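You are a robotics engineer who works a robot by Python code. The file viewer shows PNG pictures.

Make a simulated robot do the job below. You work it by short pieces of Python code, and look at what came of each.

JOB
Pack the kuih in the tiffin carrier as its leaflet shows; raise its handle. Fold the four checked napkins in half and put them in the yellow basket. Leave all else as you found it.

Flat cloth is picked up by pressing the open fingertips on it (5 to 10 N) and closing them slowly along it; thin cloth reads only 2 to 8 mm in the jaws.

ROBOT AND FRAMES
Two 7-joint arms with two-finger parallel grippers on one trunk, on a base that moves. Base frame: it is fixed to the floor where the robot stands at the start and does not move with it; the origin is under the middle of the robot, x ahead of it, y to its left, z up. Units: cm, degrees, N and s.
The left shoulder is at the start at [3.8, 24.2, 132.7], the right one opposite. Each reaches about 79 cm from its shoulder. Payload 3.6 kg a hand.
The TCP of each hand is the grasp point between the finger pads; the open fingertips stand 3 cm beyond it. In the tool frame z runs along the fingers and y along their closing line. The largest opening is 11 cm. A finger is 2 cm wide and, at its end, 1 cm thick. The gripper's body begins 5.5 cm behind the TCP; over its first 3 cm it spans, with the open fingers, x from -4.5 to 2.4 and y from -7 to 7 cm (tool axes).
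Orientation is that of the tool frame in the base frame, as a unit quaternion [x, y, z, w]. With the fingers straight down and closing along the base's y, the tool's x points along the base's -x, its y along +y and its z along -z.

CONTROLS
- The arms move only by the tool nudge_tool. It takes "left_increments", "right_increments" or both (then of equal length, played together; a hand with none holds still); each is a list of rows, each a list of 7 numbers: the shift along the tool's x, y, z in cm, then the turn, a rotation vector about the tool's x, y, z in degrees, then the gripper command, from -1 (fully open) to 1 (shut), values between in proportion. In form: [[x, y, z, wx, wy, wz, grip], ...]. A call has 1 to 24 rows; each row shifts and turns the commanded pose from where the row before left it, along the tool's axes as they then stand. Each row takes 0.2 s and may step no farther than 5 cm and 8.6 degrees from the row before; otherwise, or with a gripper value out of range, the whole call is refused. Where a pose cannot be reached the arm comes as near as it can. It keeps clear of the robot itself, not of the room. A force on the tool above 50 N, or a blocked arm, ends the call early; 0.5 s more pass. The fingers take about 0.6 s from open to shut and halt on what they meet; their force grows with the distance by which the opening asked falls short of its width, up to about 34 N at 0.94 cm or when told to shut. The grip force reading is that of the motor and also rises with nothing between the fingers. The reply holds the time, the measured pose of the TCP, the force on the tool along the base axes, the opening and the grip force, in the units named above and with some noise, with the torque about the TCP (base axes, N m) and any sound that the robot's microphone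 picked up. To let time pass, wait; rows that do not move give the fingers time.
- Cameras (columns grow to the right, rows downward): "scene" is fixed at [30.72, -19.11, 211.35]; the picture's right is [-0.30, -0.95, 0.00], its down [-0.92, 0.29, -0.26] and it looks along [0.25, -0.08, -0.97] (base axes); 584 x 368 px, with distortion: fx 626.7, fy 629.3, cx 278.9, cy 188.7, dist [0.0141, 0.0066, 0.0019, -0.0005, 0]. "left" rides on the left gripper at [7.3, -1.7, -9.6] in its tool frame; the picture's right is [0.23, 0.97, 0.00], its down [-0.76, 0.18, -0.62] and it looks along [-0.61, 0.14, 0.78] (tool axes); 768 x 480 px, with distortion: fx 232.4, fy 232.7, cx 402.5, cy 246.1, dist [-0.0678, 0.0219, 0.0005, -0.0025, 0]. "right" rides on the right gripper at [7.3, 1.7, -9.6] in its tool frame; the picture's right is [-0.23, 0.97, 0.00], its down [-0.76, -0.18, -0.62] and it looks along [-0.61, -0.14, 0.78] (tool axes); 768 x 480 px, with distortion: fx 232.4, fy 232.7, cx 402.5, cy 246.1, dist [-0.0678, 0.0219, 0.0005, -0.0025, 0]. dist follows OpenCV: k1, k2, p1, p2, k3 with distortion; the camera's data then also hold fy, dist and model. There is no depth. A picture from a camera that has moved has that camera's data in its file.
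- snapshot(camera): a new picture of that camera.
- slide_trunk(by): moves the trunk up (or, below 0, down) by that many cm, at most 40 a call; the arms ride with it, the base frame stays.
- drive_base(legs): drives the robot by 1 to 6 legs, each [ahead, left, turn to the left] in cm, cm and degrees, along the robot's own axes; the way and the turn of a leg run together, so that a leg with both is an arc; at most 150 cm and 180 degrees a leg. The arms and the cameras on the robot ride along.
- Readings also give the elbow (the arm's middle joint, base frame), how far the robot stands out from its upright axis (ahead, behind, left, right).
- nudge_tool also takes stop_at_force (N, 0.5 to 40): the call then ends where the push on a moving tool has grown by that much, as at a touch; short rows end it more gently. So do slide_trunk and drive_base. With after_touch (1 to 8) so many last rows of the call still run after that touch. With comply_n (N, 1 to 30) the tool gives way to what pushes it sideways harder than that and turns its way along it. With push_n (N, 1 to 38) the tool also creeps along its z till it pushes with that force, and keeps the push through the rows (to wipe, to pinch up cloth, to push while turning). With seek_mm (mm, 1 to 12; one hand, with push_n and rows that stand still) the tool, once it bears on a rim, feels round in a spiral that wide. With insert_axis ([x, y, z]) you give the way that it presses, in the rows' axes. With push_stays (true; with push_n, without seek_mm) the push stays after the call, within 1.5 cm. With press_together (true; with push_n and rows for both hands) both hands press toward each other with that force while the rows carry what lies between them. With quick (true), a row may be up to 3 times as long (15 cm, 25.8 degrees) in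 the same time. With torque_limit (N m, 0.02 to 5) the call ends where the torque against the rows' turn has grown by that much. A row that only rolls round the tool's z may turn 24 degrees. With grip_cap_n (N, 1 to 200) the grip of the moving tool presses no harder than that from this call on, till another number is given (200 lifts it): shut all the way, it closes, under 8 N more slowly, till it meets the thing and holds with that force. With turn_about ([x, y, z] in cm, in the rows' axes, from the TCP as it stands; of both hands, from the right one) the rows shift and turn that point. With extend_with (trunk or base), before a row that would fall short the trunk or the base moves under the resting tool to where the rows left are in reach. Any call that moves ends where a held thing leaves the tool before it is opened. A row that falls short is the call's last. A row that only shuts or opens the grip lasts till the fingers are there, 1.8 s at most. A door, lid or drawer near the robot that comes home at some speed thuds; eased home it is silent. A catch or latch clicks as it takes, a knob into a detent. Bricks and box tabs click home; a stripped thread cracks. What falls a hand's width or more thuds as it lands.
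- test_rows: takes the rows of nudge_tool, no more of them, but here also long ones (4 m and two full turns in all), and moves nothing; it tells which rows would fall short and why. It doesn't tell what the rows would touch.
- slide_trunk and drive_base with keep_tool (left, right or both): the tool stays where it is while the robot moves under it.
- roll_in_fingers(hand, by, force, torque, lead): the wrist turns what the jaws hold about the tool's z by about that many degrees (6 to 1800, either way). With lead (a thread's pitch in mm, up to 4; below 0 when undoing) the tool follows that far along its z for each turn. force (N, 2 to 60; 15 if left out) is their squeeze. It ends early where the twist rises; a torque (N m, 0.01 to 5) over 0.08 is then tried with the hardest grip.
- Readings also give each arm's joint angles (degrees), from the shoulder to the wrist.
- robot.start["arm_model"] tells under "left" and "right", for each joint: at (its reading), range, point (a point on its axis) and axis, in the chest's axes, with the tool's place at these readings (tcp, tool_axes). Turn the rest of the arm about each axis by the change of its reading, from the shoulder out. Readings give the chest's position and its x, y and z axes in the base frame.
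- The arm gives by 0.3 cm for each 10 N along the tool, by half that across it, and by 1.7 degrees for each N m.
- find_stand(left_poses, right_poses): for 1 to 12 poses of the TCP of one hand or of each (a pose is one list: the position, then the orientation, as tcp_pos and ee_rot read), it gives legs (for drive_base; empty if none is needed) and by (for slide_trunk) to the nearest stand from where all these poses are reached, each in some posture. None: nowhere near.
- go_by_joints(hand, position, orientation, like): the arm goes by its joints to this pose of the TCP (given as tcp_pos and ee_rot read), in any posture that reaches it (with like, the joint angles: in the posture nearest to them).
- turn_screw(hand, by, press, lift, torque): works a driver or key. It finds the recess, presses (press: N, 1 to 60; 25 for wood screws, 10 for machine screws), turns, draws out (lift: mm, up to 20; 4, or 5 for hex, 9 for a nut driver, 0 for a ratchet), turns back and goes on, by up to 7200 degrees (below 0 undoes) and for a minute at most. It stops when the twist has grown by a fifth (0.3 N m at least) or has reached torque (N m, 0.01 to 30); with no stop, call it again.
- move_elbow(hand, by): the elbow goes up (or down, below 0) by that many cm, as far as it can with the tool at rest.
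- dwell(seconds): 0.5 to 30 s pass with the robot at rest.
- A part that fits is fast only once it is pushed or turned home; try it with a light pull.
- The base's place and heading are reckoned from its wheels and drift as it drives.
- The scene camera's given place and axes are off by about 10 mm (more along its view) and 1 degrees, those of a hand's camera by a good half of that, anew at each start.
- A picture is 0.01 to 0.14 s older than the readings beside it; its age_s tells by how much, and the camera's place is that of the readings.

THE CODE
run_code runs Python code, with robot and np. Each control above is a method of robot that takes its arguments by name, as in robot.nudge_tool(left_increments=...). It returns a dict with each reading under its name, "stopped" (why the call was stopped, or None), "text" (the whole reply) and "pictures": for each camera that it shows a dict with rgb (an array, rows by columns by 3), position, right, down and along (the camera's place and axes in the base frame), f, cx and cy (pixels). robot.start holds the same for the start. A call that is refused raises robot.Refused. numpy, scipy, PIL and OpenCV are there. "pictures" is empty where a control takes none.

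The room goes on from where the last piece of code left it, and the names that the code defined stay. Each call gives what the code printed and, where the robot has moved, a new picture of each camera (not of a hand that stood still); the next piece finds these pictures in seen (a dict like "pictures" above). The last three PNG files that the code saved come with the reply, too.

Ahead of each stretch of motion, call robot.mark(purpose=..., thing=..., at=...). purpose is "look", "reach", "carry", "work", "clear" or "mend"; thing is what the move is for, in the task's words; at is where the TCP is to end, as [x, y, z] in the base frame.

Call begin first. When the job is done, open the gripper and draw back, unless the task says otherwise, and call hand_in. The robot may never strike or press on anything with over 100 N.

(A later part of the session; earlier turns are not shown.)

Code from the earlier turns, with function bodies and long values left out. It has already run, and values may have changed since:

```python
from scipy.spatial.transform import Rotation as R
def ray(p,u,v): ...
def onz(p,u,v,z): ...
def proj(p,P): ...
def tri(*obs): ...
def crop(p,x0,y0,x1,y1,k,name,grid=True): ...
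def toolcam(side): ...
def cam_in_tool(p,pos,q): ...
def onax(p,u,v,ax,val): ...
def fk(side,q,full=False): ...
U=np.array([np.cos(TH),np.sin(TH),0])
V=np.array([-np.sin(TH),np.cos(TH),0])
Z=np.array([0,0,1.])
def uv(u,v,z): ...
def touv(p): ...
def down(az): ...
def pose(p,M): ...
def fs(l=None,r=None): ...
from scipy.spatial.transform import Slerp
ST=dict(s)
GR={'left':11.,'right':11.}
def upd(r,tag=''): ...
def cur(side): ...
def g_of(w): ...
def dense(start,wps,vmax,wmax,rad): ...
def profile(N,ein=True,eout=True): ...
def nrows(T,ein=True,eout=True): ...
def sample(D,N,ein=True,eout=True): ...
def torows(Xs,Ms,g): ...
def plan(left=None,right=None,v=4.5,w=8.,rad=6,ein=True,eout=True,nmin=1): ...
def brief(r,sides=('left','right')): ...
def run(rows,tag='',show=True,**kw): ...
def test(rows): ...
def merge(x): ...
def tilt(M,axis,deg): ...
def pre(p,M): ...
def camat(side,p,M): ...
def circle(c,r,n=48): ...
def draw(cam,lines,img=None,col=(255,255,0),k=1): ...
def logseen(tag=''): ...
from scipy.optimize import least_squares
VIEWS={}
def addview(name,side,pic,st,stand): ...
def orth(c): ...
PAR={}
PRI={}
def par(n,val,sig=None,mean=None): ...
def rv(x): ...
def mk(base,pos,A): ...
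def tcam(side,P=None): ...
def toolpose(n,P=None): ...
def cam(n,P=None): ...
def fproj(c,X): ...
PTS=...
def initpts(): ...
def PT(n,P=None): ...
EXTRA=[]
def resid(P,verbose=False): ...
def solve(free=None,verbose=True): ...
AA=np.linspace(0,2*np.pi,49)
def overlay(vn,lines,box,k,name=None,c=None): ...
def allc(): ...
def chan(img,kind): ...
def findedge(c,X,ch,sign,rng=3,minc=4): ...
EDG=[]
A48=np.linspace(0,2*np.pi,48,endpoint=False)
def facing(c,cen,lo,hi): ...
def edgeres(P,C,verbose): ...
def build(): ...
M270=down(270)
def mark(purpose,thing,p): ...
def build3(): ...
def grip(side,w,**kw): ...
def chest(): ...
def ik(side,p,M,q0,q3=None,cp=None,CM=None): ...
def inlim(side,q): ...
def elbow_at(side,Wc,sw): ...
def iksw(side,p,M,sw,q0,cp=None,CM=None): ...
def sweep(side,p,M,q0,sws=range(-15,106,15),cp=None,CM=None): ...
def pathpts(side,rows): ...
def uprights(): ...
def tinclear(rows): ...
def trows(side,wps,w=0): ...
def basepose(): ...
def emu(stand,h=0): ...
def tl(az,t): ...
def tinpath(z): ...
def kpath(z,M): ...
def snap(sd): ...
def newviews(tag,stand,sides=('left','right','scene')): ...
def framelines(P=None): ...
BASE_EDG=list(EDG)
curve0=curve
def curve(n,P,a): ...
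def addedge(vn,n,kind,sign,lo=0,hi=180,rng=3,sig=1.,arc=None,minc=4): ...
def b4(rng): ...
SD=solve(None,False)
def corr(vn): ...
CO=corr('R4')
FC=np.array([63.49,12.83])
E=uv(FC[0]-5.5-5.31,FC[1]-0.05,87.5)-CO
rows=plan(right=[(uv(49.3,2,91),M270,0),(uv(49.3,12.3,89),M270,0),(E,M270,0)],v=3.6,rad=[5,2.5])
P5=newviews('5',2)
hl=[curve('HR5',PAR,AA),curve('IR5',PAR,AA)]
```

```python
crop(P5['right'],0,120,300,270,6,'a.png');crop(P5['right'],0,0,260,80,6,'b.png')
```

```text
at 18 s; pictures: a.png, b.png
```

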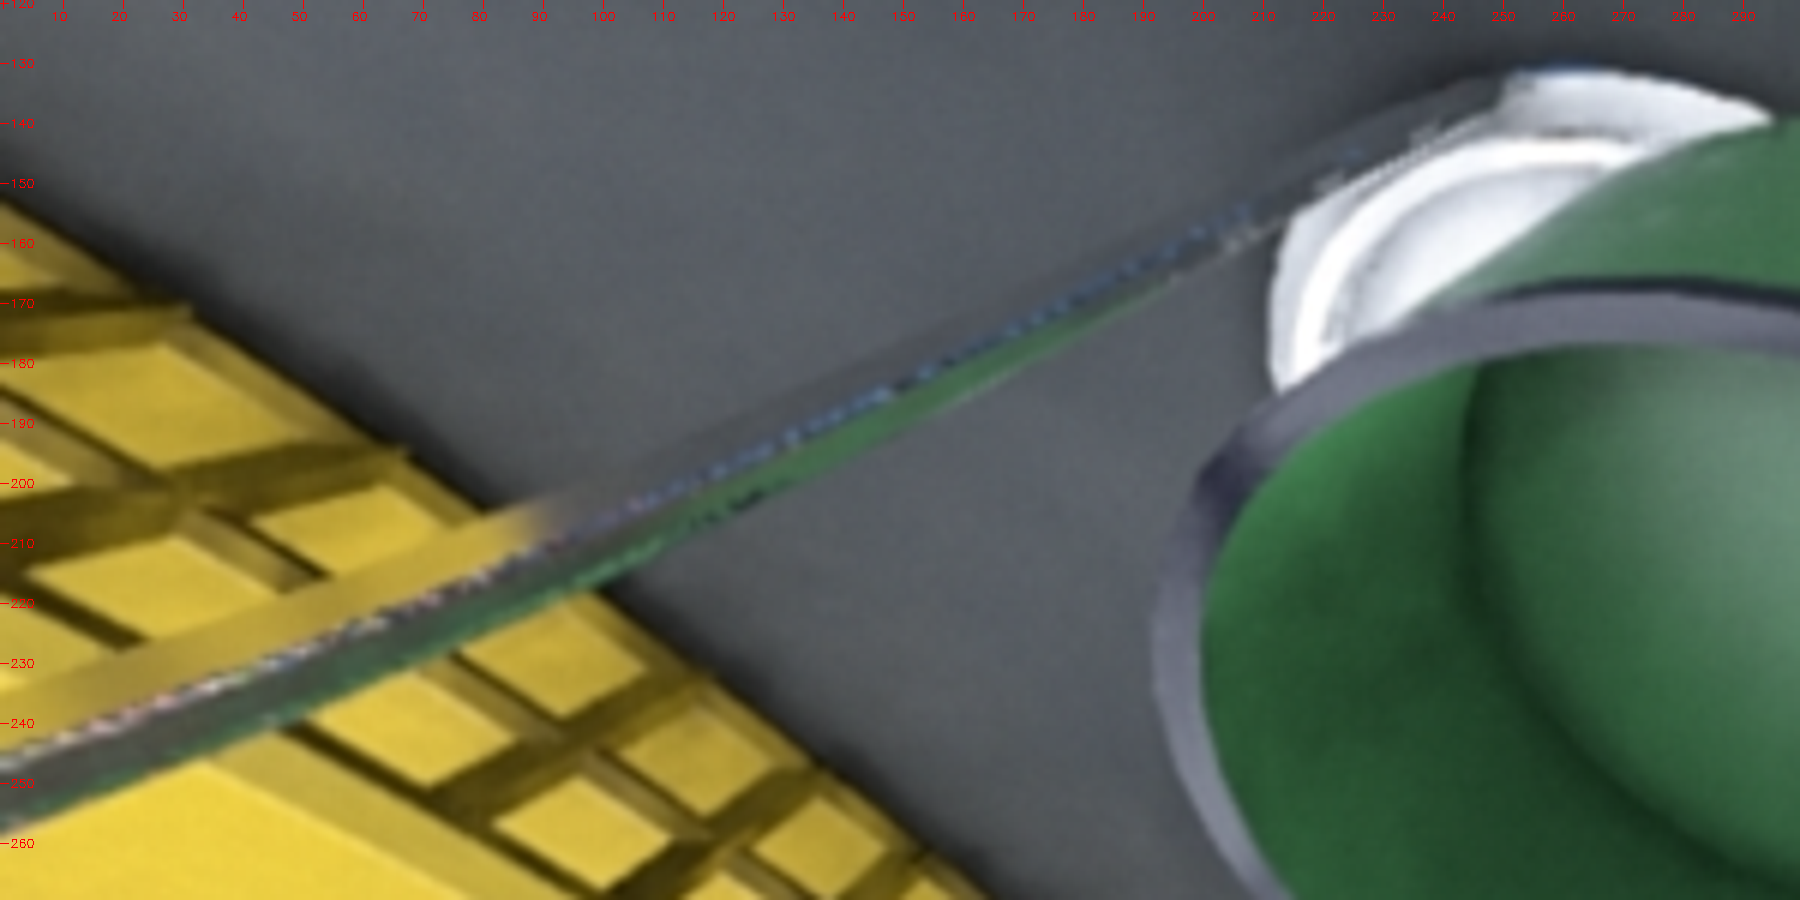

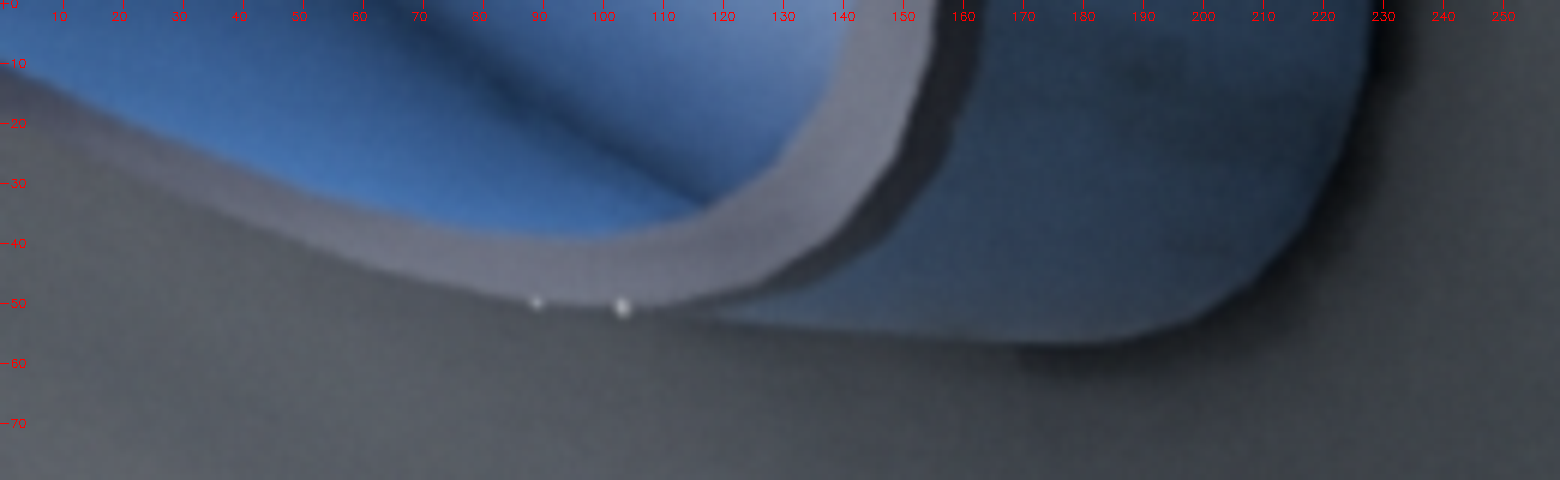

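```python
par('up',[.92,.3],[.08,.05])
LINES=[]  # view, upright, su, sv, pixels
def upline(P,n,su,sv):
    a=touv(PT('upL',P));b=touv(PT('upR',P));d=(a-b)[:2];d/=np.linalg.norm(d);f=np.array([d[1],-d[0]])
    q=(a if n=='L' else b)[:2]+su*P['up'][0]*f+sv*P['up'][1]/2*d
    return uv(q[0],q[1],0)
def lineres(P,C,verbose):
    out=[]
    for vn,n,su,sv,px in LINES:
        c=C[vn];X=fproj(c,upline(P,n,su,sv)+np.outer(np.linspace(77,min(101,c['position'][2]-1 if vn[0]=='R' else 101),60),Z))
        e=[]
        for q in px:
            i=min(np.linalg.norm(X-q,axis=1).argmin(),len(X)-2);t=X[i+1]-X[i];t/=np.linalg.norm(t);e.append(t[0]*(q[1]-X[i,1])-t[1]*(q[0]-X[i,0]))
        out+=list(np.array(e)/1.5)
        if verbose: print('  line',vn,n,su,sv,np.array(e))
    return np.array(out)
EXTRA[:]=[edgeres,lineres]
LINES+=[('R5','R',-1,1,np.array([(0,258),(32,246),(76,226),(104,215),(150,192),(195,166),(215,155)])),('R5','R',-1,-1,np.array([(0,246),(40,233),(80,217),(125,196),(150,184),(200,158)])),('R5','R',1,-1,np.array([(0,236),(40,221),(80,205),(160,171)]))]
PRI['eR5']=(np.zeros(6),np.array([.3,.3,.3,.3,.3,.3]));PRI['eL5']=(PAR['eL4'].copy(),np.array([.03,.03,.03,.05,.05,.05]));PAR['eL5']=PAR['eL4'].copy()
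BASE_EDG=list(EDG)
def b5(rng):
    EDG[:]=BASE_EDG
    addedge('R5','HR5','green',-1,0,180,3,1.5,arc=(225,70));addedge('R5','base','lum',-1,0,180,rng+2,1.5,arc=(225,255));addedge('R5','base','lum',-1,0,180,rng+2,1.5,arc=(305,345))
    addedge('R5','Tblue','blue',-1,0,180,rng+6,3,arc=(40,100))
    addedge('L5','IR5','green',-1,0,50,rng,.7);addedge('L5','HR5','green',-1,0,180,rng,.7,arc=(270,350));addedge('L5','base','lum',-1,0,180,3,1,arc=(300,60))
    addedge('S5','HR5','green',-1,0,180,3,.7,arc=(290,50))
fr=['eR5','eL5','heldR5','up']
b5(4);solve(fr,False);b5(3);SD=solve(fr+['base','PupL','PupR'],False)
C_={n:cam(n) for n in VIEWS};EDG_all=list(EDG);EDG[:]=EDG_all[len(BASE_EDG):];edgeres(PAR,C_,True);EDG[:]=EDG_all;lineres(PAR,C_,True)
for k in fr+['base']: print(k,PAR[k],SD[k])
print(touv(PT('upL')),touv(PT('upR')),'corr',touv(corr('R5')))
def tincentre(vn):
    p,M=toolpose(vn);h=PAR['held'+vn];return touv(p+M@h[:3]),touv(M@rv([h[3],h[4],0])[:,2])
print(tincentre('R5'))
hl=[curve('HR5',PAR,AA),curve('IR5',PAR,AA)]
overlay('R5',allc()+hl+framelines(),(0,0,480,340),3,'a.png');overlay('L5',allc()+hl+framelines(),(330,110,480,250),6,'b.png');overlay('S5',allc()+hl+framelines(),(70,190,180,300),8,'c.png')
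```

```text
cost 81.3 1301
cost 77.4 1300
  R5 HR5 n=26 mean 0.05 sd 0.53;  R5 base n=4 mean -0.32 sd 0.36;  R5 base n=4 mean 0.55 sd 0.11;  R5 Tblue n=6 mean 0.28 sd 0.75;  L5 IR5 n=13 mean 0.14 sd 0.32;  L5 HR5 n=11 mean 0.19 sd 0.25;  L5 base n=13 mean -0.11 sd 0.14;  S5 HR5 n=16 mean 0.03 sd 0.31;  line R5 R -1 1 [ 0.63  0.04  1.06 -0.89 -1.07  0.68  0.83]
  line R5 R -1 -1 [ 0.5  -1.04 -1.25 -0.59 -0.64  0.14]
  line R5 R 1 -1 [-0.64  0.63  1.44  0.59]
eR5 [-0.07 -0.1   0.33  0.23 -0.28  0.05] [0.06 0.05 0.08 0.19 0.29 0.24]
eL5 [ 0.    0.02 -0.07  0.15 -0.05  0.08] [0.03 0.03 0.03 0.05 0.05 0.05]
heldR5 [-0.04 -5.3  -0.17 -0.17  0.13] [0.02 0.04 0.04 0.32 0.3 ]
up [0.95 0.25] [0.07 0.02]
base [63.49 12.83  0.23  6.12] [0.05 0.05 0.09 0.03]
[ 63.55  18.79 100.64] [ 63.38   6.87 100.63] corr [ 0.2  -0.26  0.33]
(array([57.94, 12.77, 87.93]), array([-0.,  0., -1.]))
at 18 s; pictures: a.png, b.png, c.png
```

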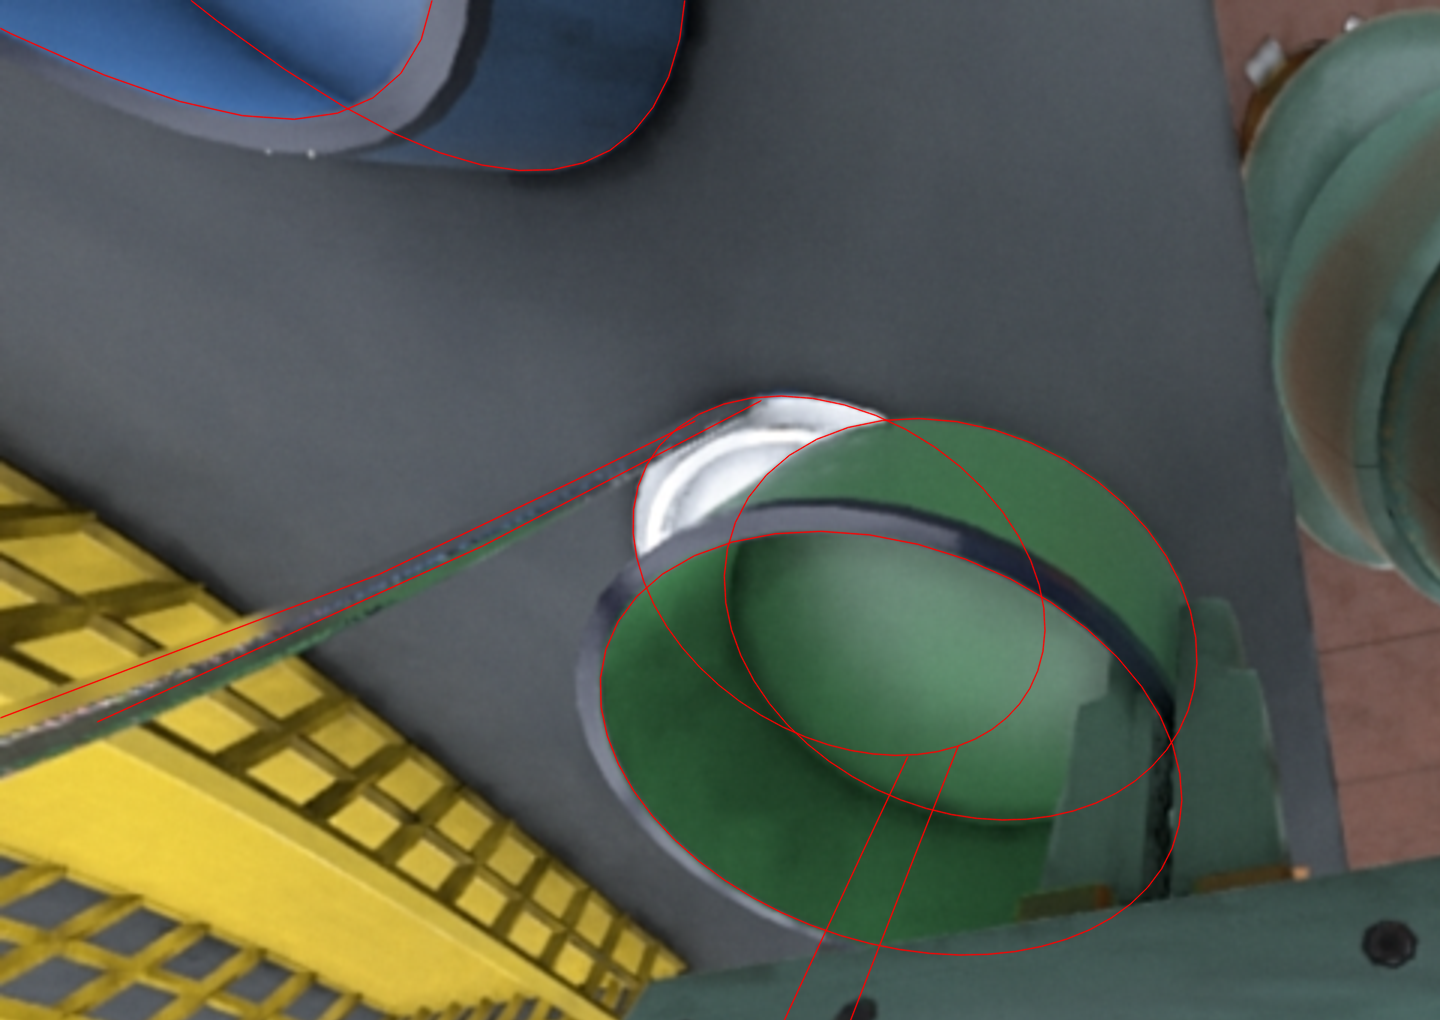

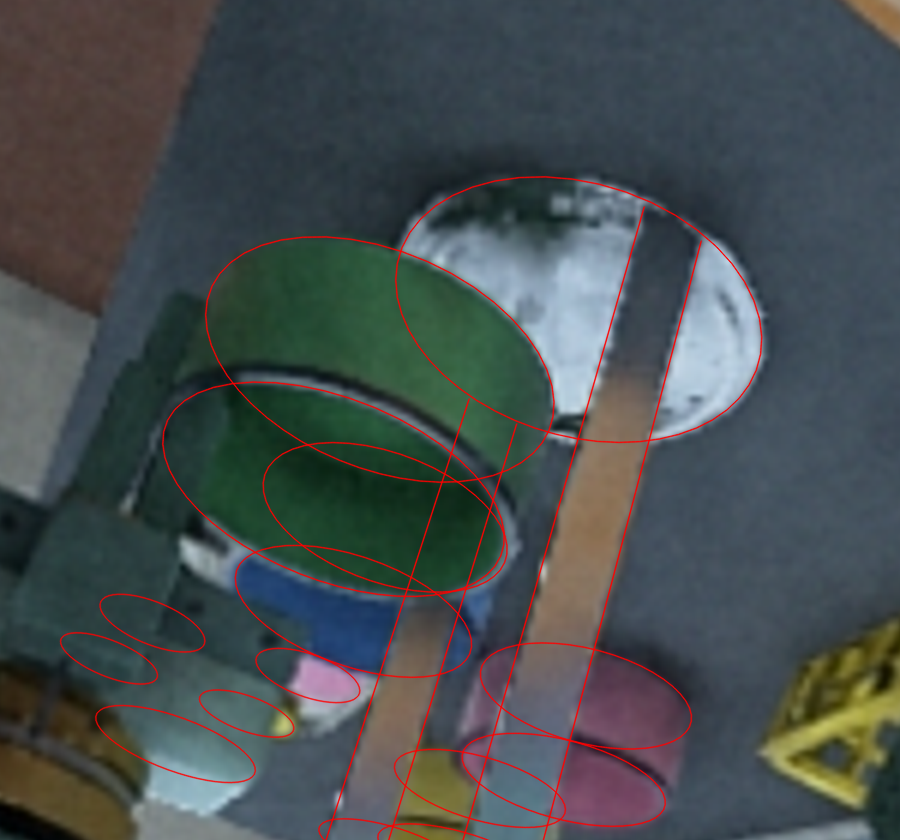

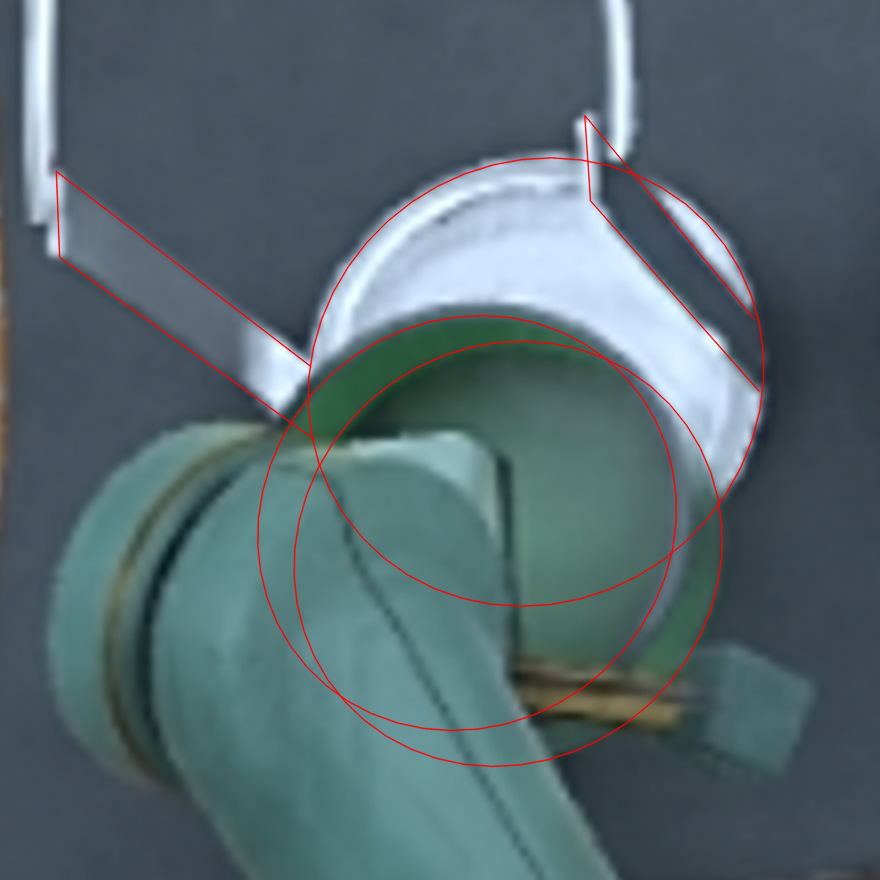

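```python
FC=np.array([63.48,12.83])
tc,_=tincentre('R5');p,M=cur('right')
d=uv(FC[0]-tc[0],FC[1]-tc[1],0)
rows=plan(right=[(p+d-2.6*Z,M,0),(p+d-5.5*Z,M,0)],v=.6,rad=1.2,eout=False)
r=run(rows,'seat',stop_at_force=4)
P6=newviews('6',2)
```

```text
t 22.4 stopped: stopped in row 16 (right hand): the force on the tool changed by as much as was asked; the commanded pose now lies on the row's line, as far along as the tool got
 right uv[57.96 13.14 82.89] az 269.8 z[-0. -0. -1.] F[ 0.26  0.25 -0.7 ] M[-0.02  0.11  0.  ] open 0.23 gf 34.1 q[ -2  -3 -26 100 134 119  75] el[ 31.89   0.61 101.5 ]
  | right joints allow a turn about the tool's z of: [0.0, -280.0]
  | stopped in row 16 (right hand): the force on the tool changed by as much as was asked; the commanded pose now lies on the row's line, as far along as the tool got
at 22 s; pictures: scene, right
```

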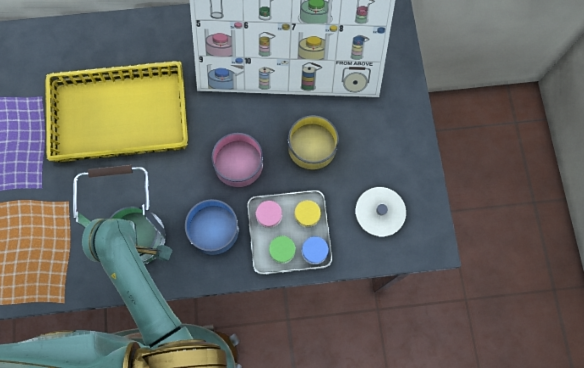

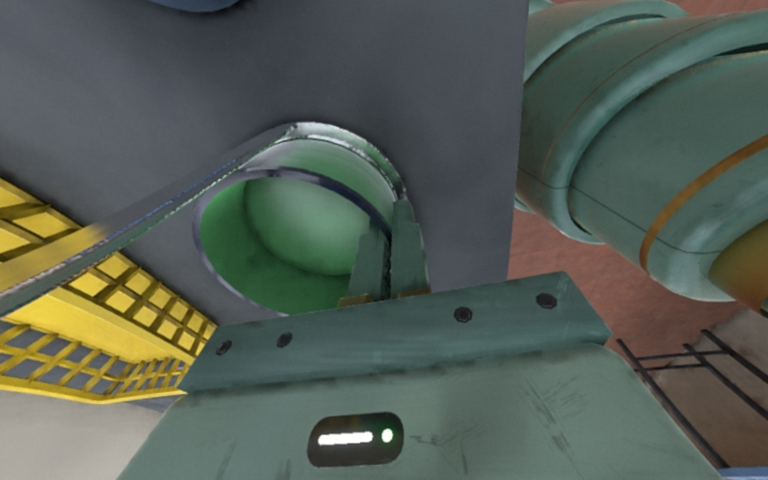

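```python
def inherit(new,old):
    PAR['e'+new]=PAR['e'+old].copy()
    PRI['e'+new]=(PAR['e'+old].copy(),np.array([.03,.03,.03,.05,.05,.05]) if new[0]=='L' else np.array([.2,.2,.2,.25,.25,.25]))
    if 'held'+old in PAR: PAR['held'+new]=PAR['held'+old].copy();PRI['held'+new]=(PAR['held'+old].copy(),np.array([.1,.1,.1,1,1]))
inherit('R6','R5');inherit('L6','L5')
print(tincentre('R6'))
hl=[curve('HR6',PAR,AA),curve('IR6',PAR,AA),curve('base',PAR,AA)]
overlay('R6',hl+framelines(),(150,100,450,330),5,'a.png');overlay('L6',hl+framelines(),(330,120,480,320),7,'b.png');overlay('S6',hl+framelines(),(60,160,180,290),8,'c.png')
```

```text
(array([63.46, 12.89, 83.4 ]), array([-0.,  0., -1.]))
at 22 s; pictures: a.png, b.png, c.png
```

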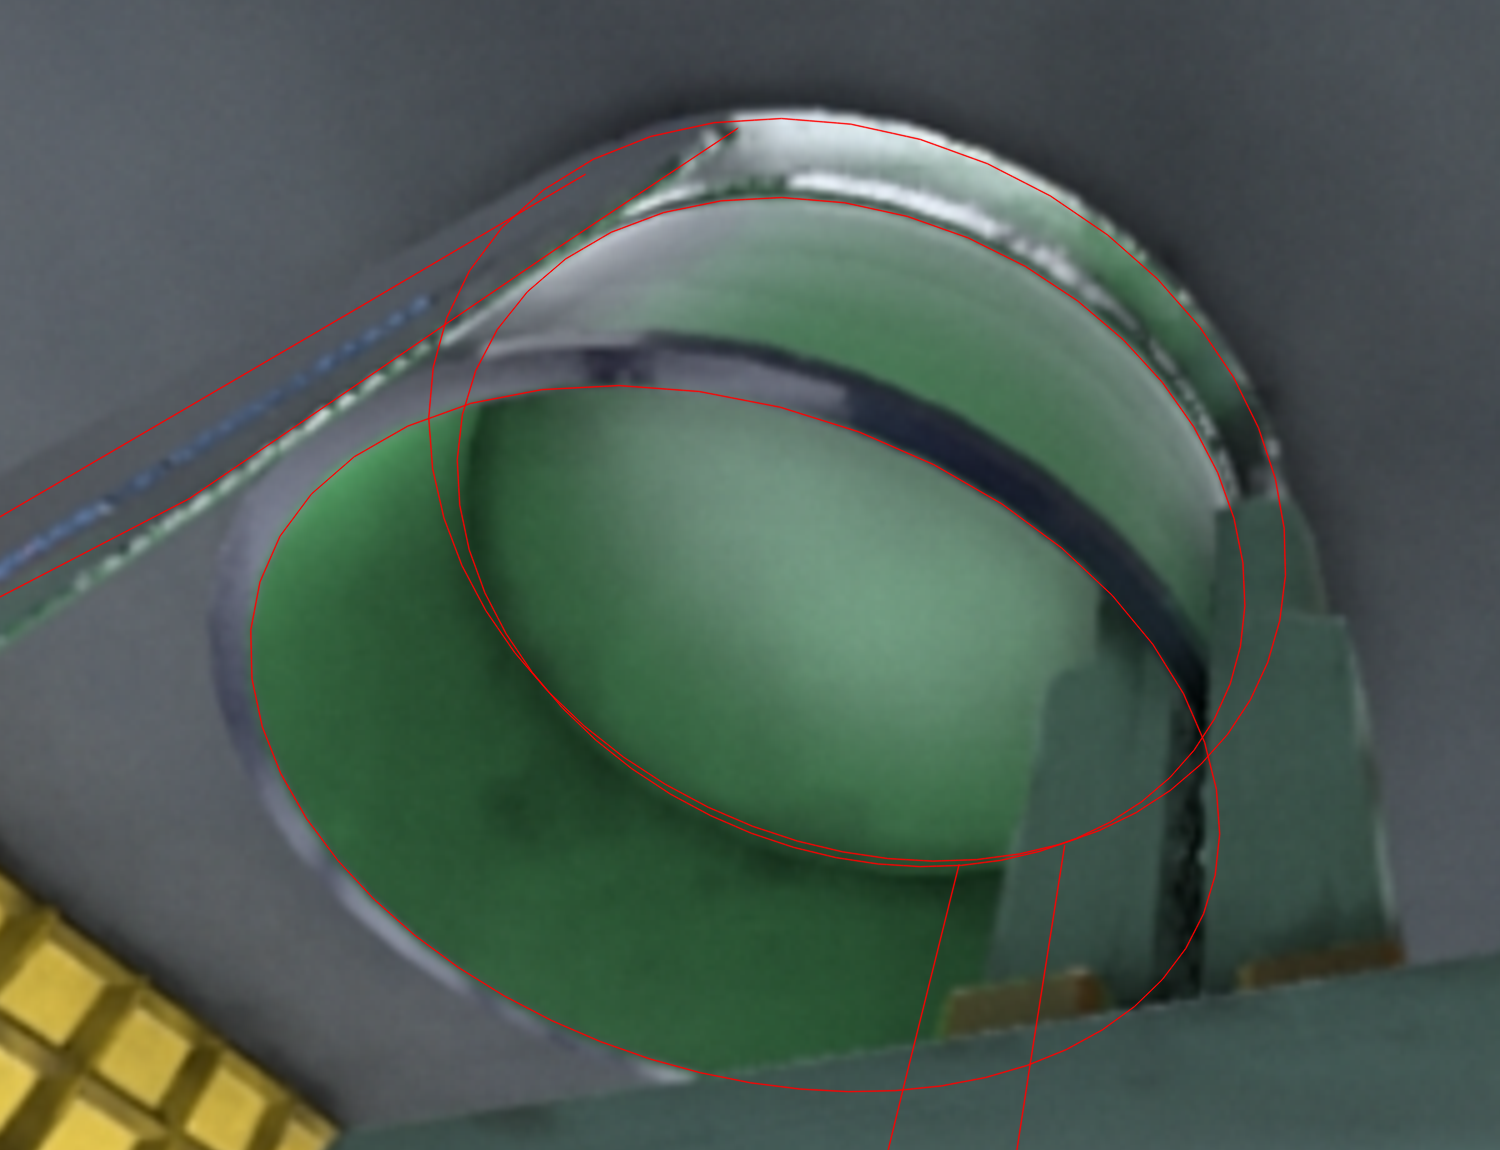

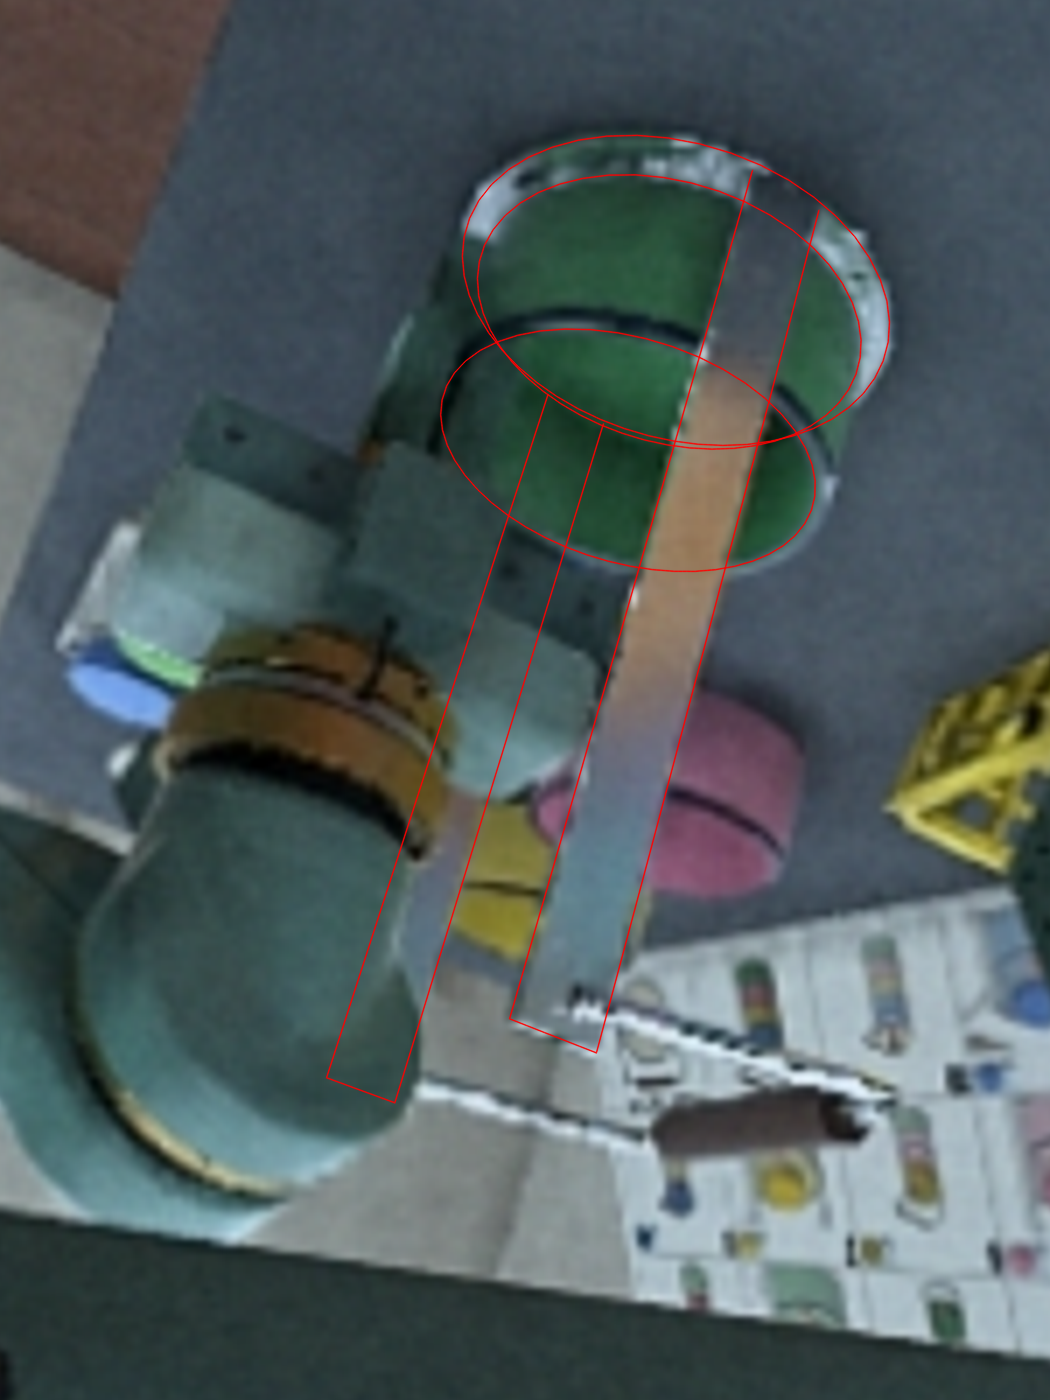

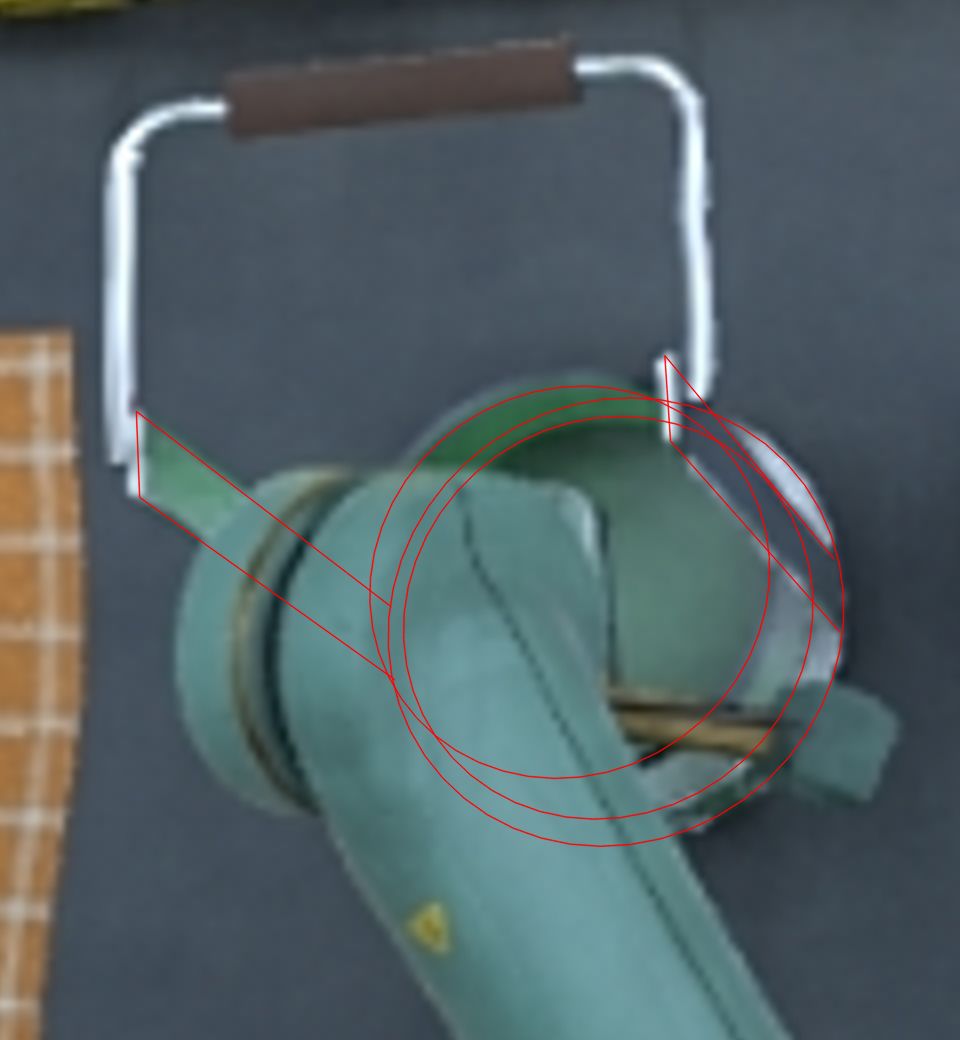

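```python
BASE_EDG=list(EDG)
def rep(k0):
    C_={n:cam(n) for n in {e[0] for e in EDG[k0:]}};al=list(EDG);EDG[:]=al[k0:];edgeres(PAR,C_,True);EDG[:]=al;print()
def fast_solve(free,edg,lines=(),extra=None):
    "local fit: only the given edges, and the priors of the free parameters"
    ks=list(free);sz=np.cumsum([0]+[len(PAR[k]) for k in ks]);vs={e[0] for e in edg}|{l[0] for l in lines}
    def un(x):
        P=dict(PAR);P.update({k:x[sz[i]:sz[i+1]] for i,k in enumerate(ks)});return P
    sv=(list(EDG),list(LINES));EDG[:]=edg;LINES[:]=lines
    def f(x,vb=False):
        P=un(x);C={n:cam(n,P) for n in vs}
        return np.concatenate([(P[k]-PRI[k][0])/PRI[k][1] for k in ks if k in PRI]+[edgeres(P,C,vb),lineres(P,C,vb)]+([extra(P,vb)] if extra else []))
    r=least_squares(f,np.concatenate([PAR[k] for k in ks]),loss='soft_l1',f_scale=1.)
    PAR.update(un(r.x));EDG[:],LINES[:]=sv
    return (lambda: None),r,f
def fit(free,builder,rngs=(4,2.5),lines=(),extra=None,show=True):
    sv=list(EDG)
    for rg in rngs:
        EDG[:]=[];builder(rg);e=list(EDG);_,r,f=fast_solve(free,e,lines,extra)
    if show:
        EDG[:]=e;edgeres(PAR,{n:cam(n) for n in {x[0] for x in e}},True);print()
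        cov=np.linalg.pinv(r.jac.T@r.jac);i=0
        for k in free: print(k,PAR[k],'+-',np.sqrt(np.diag(cov))[i:i+len(PAR[k])]);i+=len(PAR[k])
    EDG[:]=sv
def b6(rng):
    addedge('R6','HR6','green',-1,0,180,3,1.5,arc=(225,70));addedge('R6','base','lum',-1,0,180,rng+1,1.5,arc=(190,255))
    addedge('L6','IR6','green',-1,15,50,rng,.7);addedge('L6','HR6','green',-1,0,180,rng,.7,arc=(280,0));addedge('L6','base','lum',-1,0,180,3,1,arc=(0,60))
    addedge('S6','HR6','green',-1,0,180,3,.7,arc=(320,40))
fit(['eR6','eL6','heldR6'],b6);print(tincentre('R6'),touv(corr('R6')))
def armlines(side,p,M,pts_axs=None):
    q=ST[side+'_joint angles'];cp,CM=chest();P,Mm,pts,axs=fk(side,q,True) if pts_axs is None else pts_axs
    Wc=p-19*M[:,2];a5=CM@axs[4];a6=CM@axs[5];el=CM@pts[3]+cp
    f=(el-Wc)/np.linalg.norm(el-Wc);a6=a6*np.sign(a6@M[:,2])
    def ring(c,a,r):
        e=np.cross(a,[.3,.5,.8]);e/=np.linalg.norm(e);g=np.cross(a,e);return c+r*(np.outer(np.cos(AA),e)+np.outer(np.sin(AA),g))
    def box(x0,x1,y0,y1,z0,z1):
        return [p+np.array([[x0,y0,z],[x1,y0,z],[x1,y1,z],[x0,y1,z],[x0,y0,z]])@M.T for z in(z0,z1)]+[p+np.array([[x,y,z0],[x,y,z1]])@M.T for x in(x0,x1) for y in(y0,y1)]
    return box(-2.4,2.4,-5.28,5.28,-5.5,-11.5)+box(-4.5,-2.4,-1.7,1.7,-5.5,-9)+[ring(p-13.5*M[:,2],M[:,2],3.7),ring(Wc+2*a6,a6,4.1),ring(Wc+4*a6,a6,4.1),ring(Wc+6*f,f,3.2),ring(Wc+12*f,f,3.3)]
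p,M=toolpose('R6');al=armlines('right',p,M)
overlay('L6',al,(290,120,480,320),6,'b.png');overlay('S6',al,(60,180,200,340),7,'c.png')
```

```text
R6 HR6 n=25 mean -0.00 sd 0.20;  R6 base n=9 mean -0.29 sd 0.40;  L6 IR6 n=7 mean 0.39 sd 0.28;  L6 HR6 n=7 mean 0.39 sd 0.22;  L6 base n=9 mean -0.24 sd 0.26;  S6 HR6 n=11 mean 0.17 sd 0.50;
eR6 [ 0.02 -0.05  0.35  0.32 -0.3   0.06] +- [0.06 0.06 0.1  0.27 0.25 0.25]
eL6 [ 0.    0.02 -0.07  0.16 -0.05  0.08] +- [0.03 0.03 0.03 0.05 0.05 0.05]
heldR6 [-0.03 -5.27 -0.25 -0.68 -0.1 ] +- [0.02 0.06 0.07 0.59 0.51]
(array([63.51, 12.93, 83.5 ]), array([-0.01,  0.01, -1.  ])) [ 0.28 -0.21  0.35]
at 22 s; pictures: b.png, c.png
```

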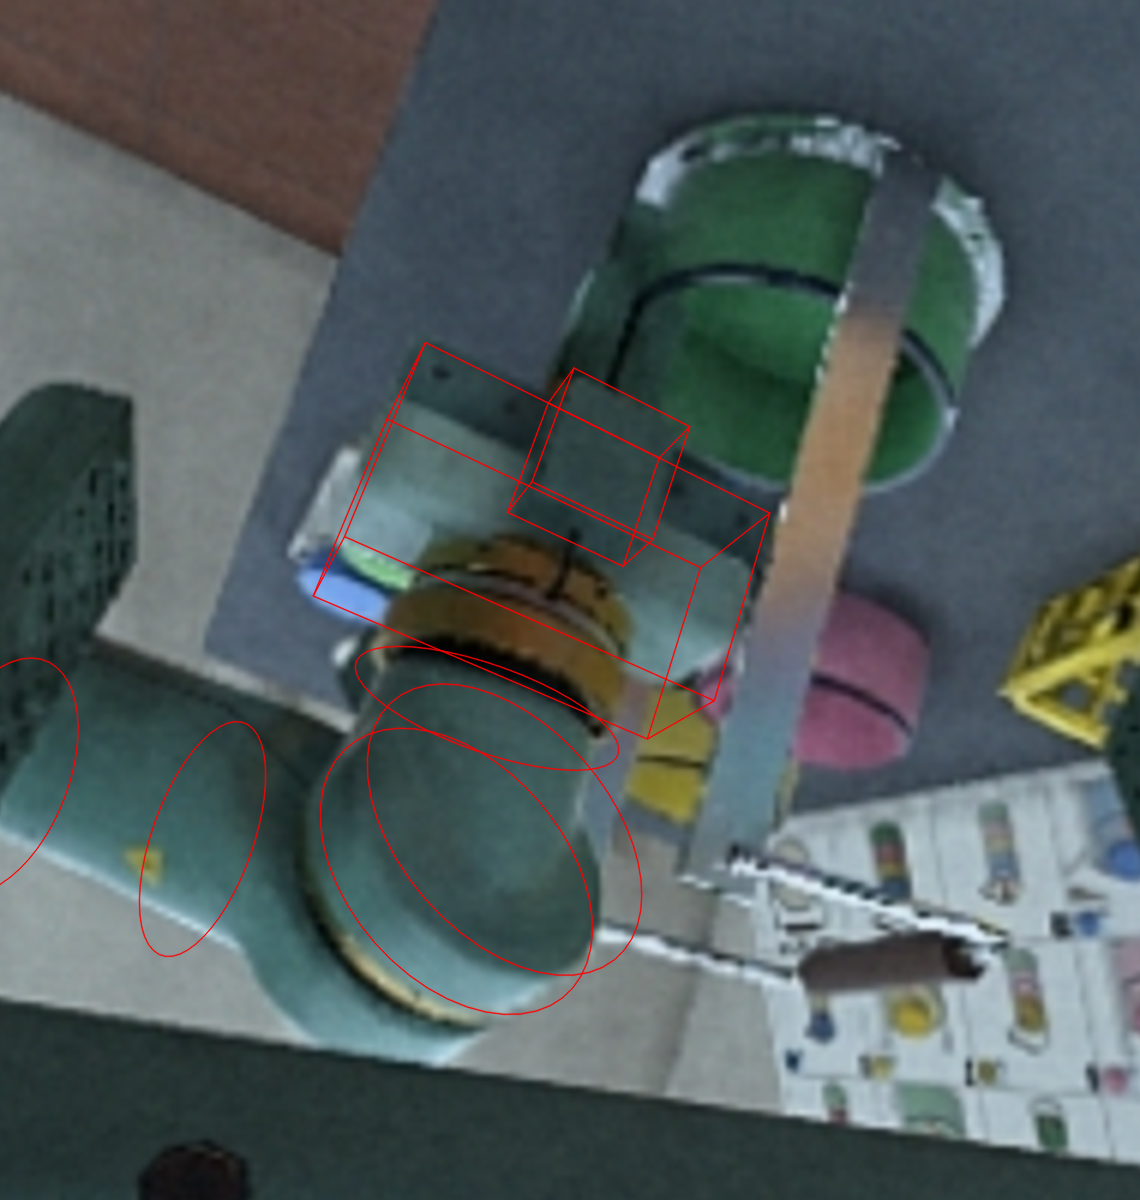

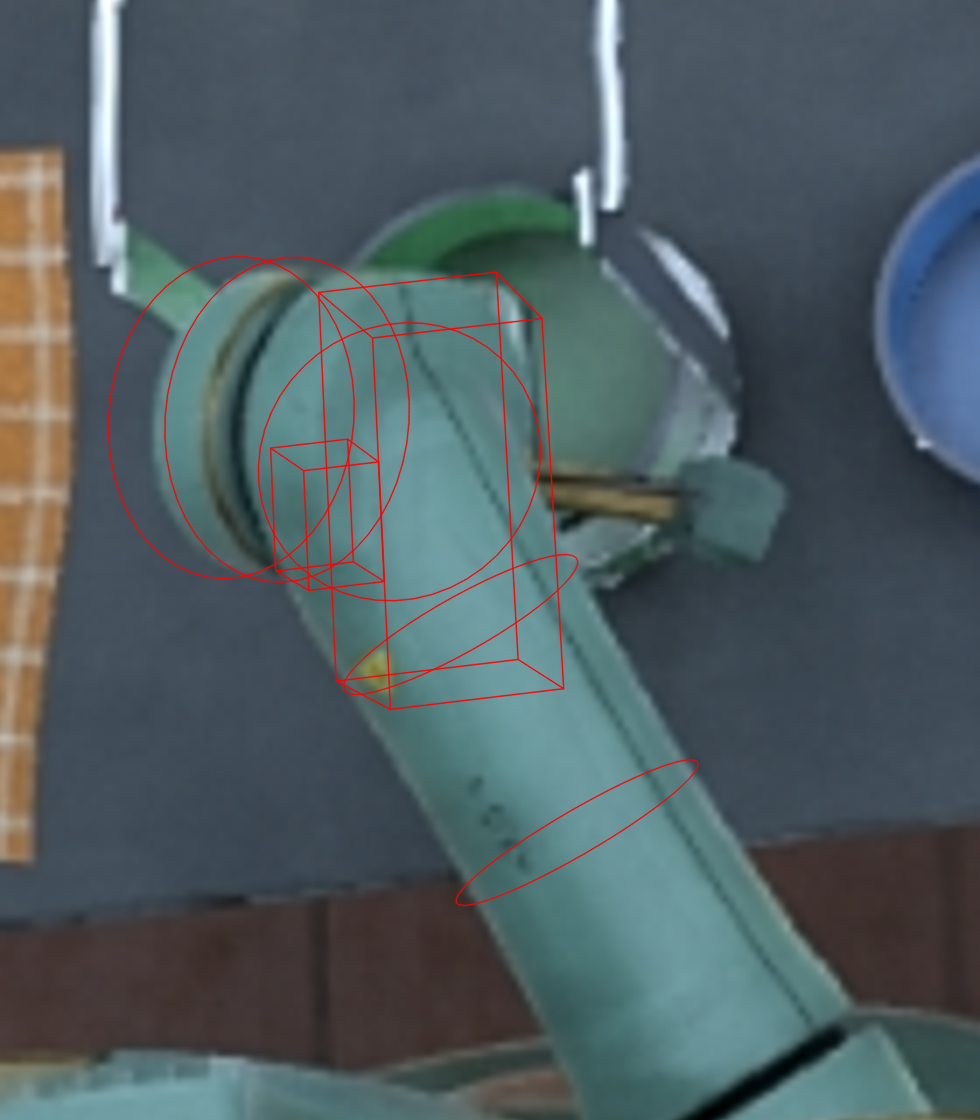

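```python
M240=down(240)
COF=corr('R6');COT=corr('R4')
p,M=cur('right')
mark('clear','green tin',uv(55,12.5,88.5))
r=run({'right':[[0,0,.1,0,0,0,g_of(1.2)],[0,0,0,0,0,0,g_of(2.2)],[0,0,0,0,0,0,g_of(2.2)]]})
ZK=82.45
G=uv(*PAR['Kgreen'],ZK)-COT
p,M=cur('right')
rows=plan(right=[(p+5.5*Z,M270,2.2),(uv(53.5,12,89.5),M270,3),(uv(53.5,2,90),down(260),6),(G+7*Z,M240,7.5),(G,M240,7.5)],v=4.2,rad=[2,3,5,4])
test(rows)
def handpts(p,M,w):
    "sample points of the hand: body, bump, camera, fingers, wrist"
    pts=[]
    for z in(-5.5,-8,-10.5):
        pts+=[(x,y,z) for x in(-2.4,2.4) for y in np.linspace(-5.3,5.3,12)]+[(x,y,z) for x in np.linspace(-2.4,2.4,6) for y in(-5.3,5.3)]
    pts+=[(x,y,z) for x in(-4.5,-3.5) for y in(-1.7,0,1.7) for z in(-5.5,-9)]
    pts+=[(7.4+dx,1.9+dy,-10.3+dz) for dx in(-1.8,0,1.8) for dy in(-1.8,0,1.8) for dz in(-1.5,1.5)]+[(x,x*.23+dy,-10.5) for x in(3,4,5) for dy in(-.5,.5)]
    pts+=[(x,sg*(w/2+t),z) for x in(-1,1) for sg in(-1,1) for t,z in((0,3),(1,3),(1.5,0),(1.6,-4.5))]
    pts+=[(x,sg*(w/2+1.6),-6) for x in(-1.5,1.5) for sg in(-1,1)]
    pts+=[(r_*np.cos(a),r_*np.sin(a),z) for a in np.linspace(0,6.28,24) for r_,z in((3.7,-12),(3.7,-14),(3.8,-16),(4.2,-18),(4.3,-20))]
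    return p+np.array(pts)@M.T
def handclear(rows,co=np.zeros(3),w0=None):
    pp=pathpts('right',rows);ws=[GR['right'] if w0 is None else w0]+[11*(1-r_[6])/2 for r_ in rows['right']];best=(9,None)
    ups=np.array([[q[0]+du,q[1]+dv] for q,dv in((touv(PT('upL')),-.14),(touv(PT('upR')),.14)) for du in np.linspace(-.95,.95,5)])
    for i in range(len(pp)-1):
        for f in np.linspace(0,1,5):
            p=pp[i][0]*(1-f)+pp[i+1][0]*f+co;M=Slerp([0,1],R.from_matrix([pp[i][1],pp[i+1][1]]))(f).as_matrix()
            X=handpts(p,M,ws[i]*(1-f)+ws[i+1]*f);Xu=np.stack([X@U,X@V,X[:,2]],1)
            d=np.sqrt((np.linalg.norm(Xu[:,None,:2]-ups[None],axis=2).min(1))**2+np.maximum(0,Xu[:,2]-100.7)**2)
            if d.min()<best[0]: best=(d.min(),i,touv(p),M.T@(X[d.argmin()]-p))
    print('hand to uprights',best)
handclear(rows,COF)
```

```text
t 23.1 stopped: None
 right uv[58.03 13.04 82.77] az 270.2 z[-0. -0. -1.] F[0.26 0.25 0.5 ] M[-0.04  0.03  0.  ] open 2.23 gf 0.1 q[ -2  -3 -26 100 135 119  74] el[ 31.89   0.61 101.5 ]
  | right joints allow a turn about the tool's z of: [0.0, -280.0]
13 rows: every row is in reach
hand to uprights (np.float64(2.876877805515951), 2, array([56.29, 12.16, 88.88]), array([ 2.4, -5.3, -5.5]))
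at 23 s; pictures: scene, right
```

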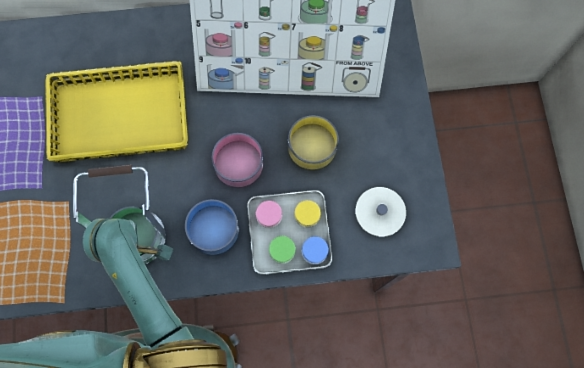

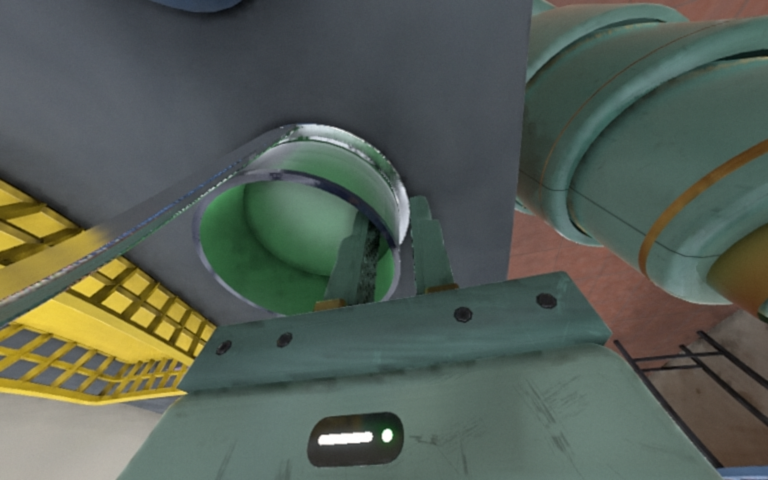

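```python
p,M=cur('right')
rows=plan(right=[(p+7*Z,M270,2.2),(uv(53.5,11.5,90.5),M270,3),(uv(53.5,2,90.5),down(260),6),(G+7*Z,M240,7.5),(G,M240,7.5)],v=4.0,rad=[2.2,3,5,4])
handclear(rows,COF)
mark('reach','green kuih',G)
r=run(rows,'k1')
P7=newviews('7',2)
inherit('R7','R4');inherit('L7','L6')
par('stack',[63.5,12.85,5.6,5.16],[.5,.5,.5,.02])
overlay('R7',allc(),(250,100,550,330),5,'a.png');overlay('L7',[curve('stack',PAR,AA),curve('base',PAR,AA)]+framelines(),(370,120,480,230),8,'b.png');overlay('S7',[curve('stack',PAR,AA),curve('base',PAR,AA)]+framelines(),(60,160,180,290),7,'c.png')
```

```text
hand to uprights (np.float64(2.4964765442883996), 3, array([55.11, 10.9 , 90.64]), array([ 2.4, -5.3, -5.5]))
t 26.3 stopped: None
 right uv[ 56.35 -17.71  82.33] az 239.9 z[-0.  0. -1.] F[-0.18 -0.14  0.2 ] M[ 0.01 -0.02  0.01] open 7.34 gf 0.0 q[ -6   4  26 102 148 117  57] el[ 29.96  -5.68 101.6 ]
  | right joints allow a turn about the tool's z of: [30.0, -240.0]
at 26 s; pictures: scene, right, a.png, b.png, c.png
```

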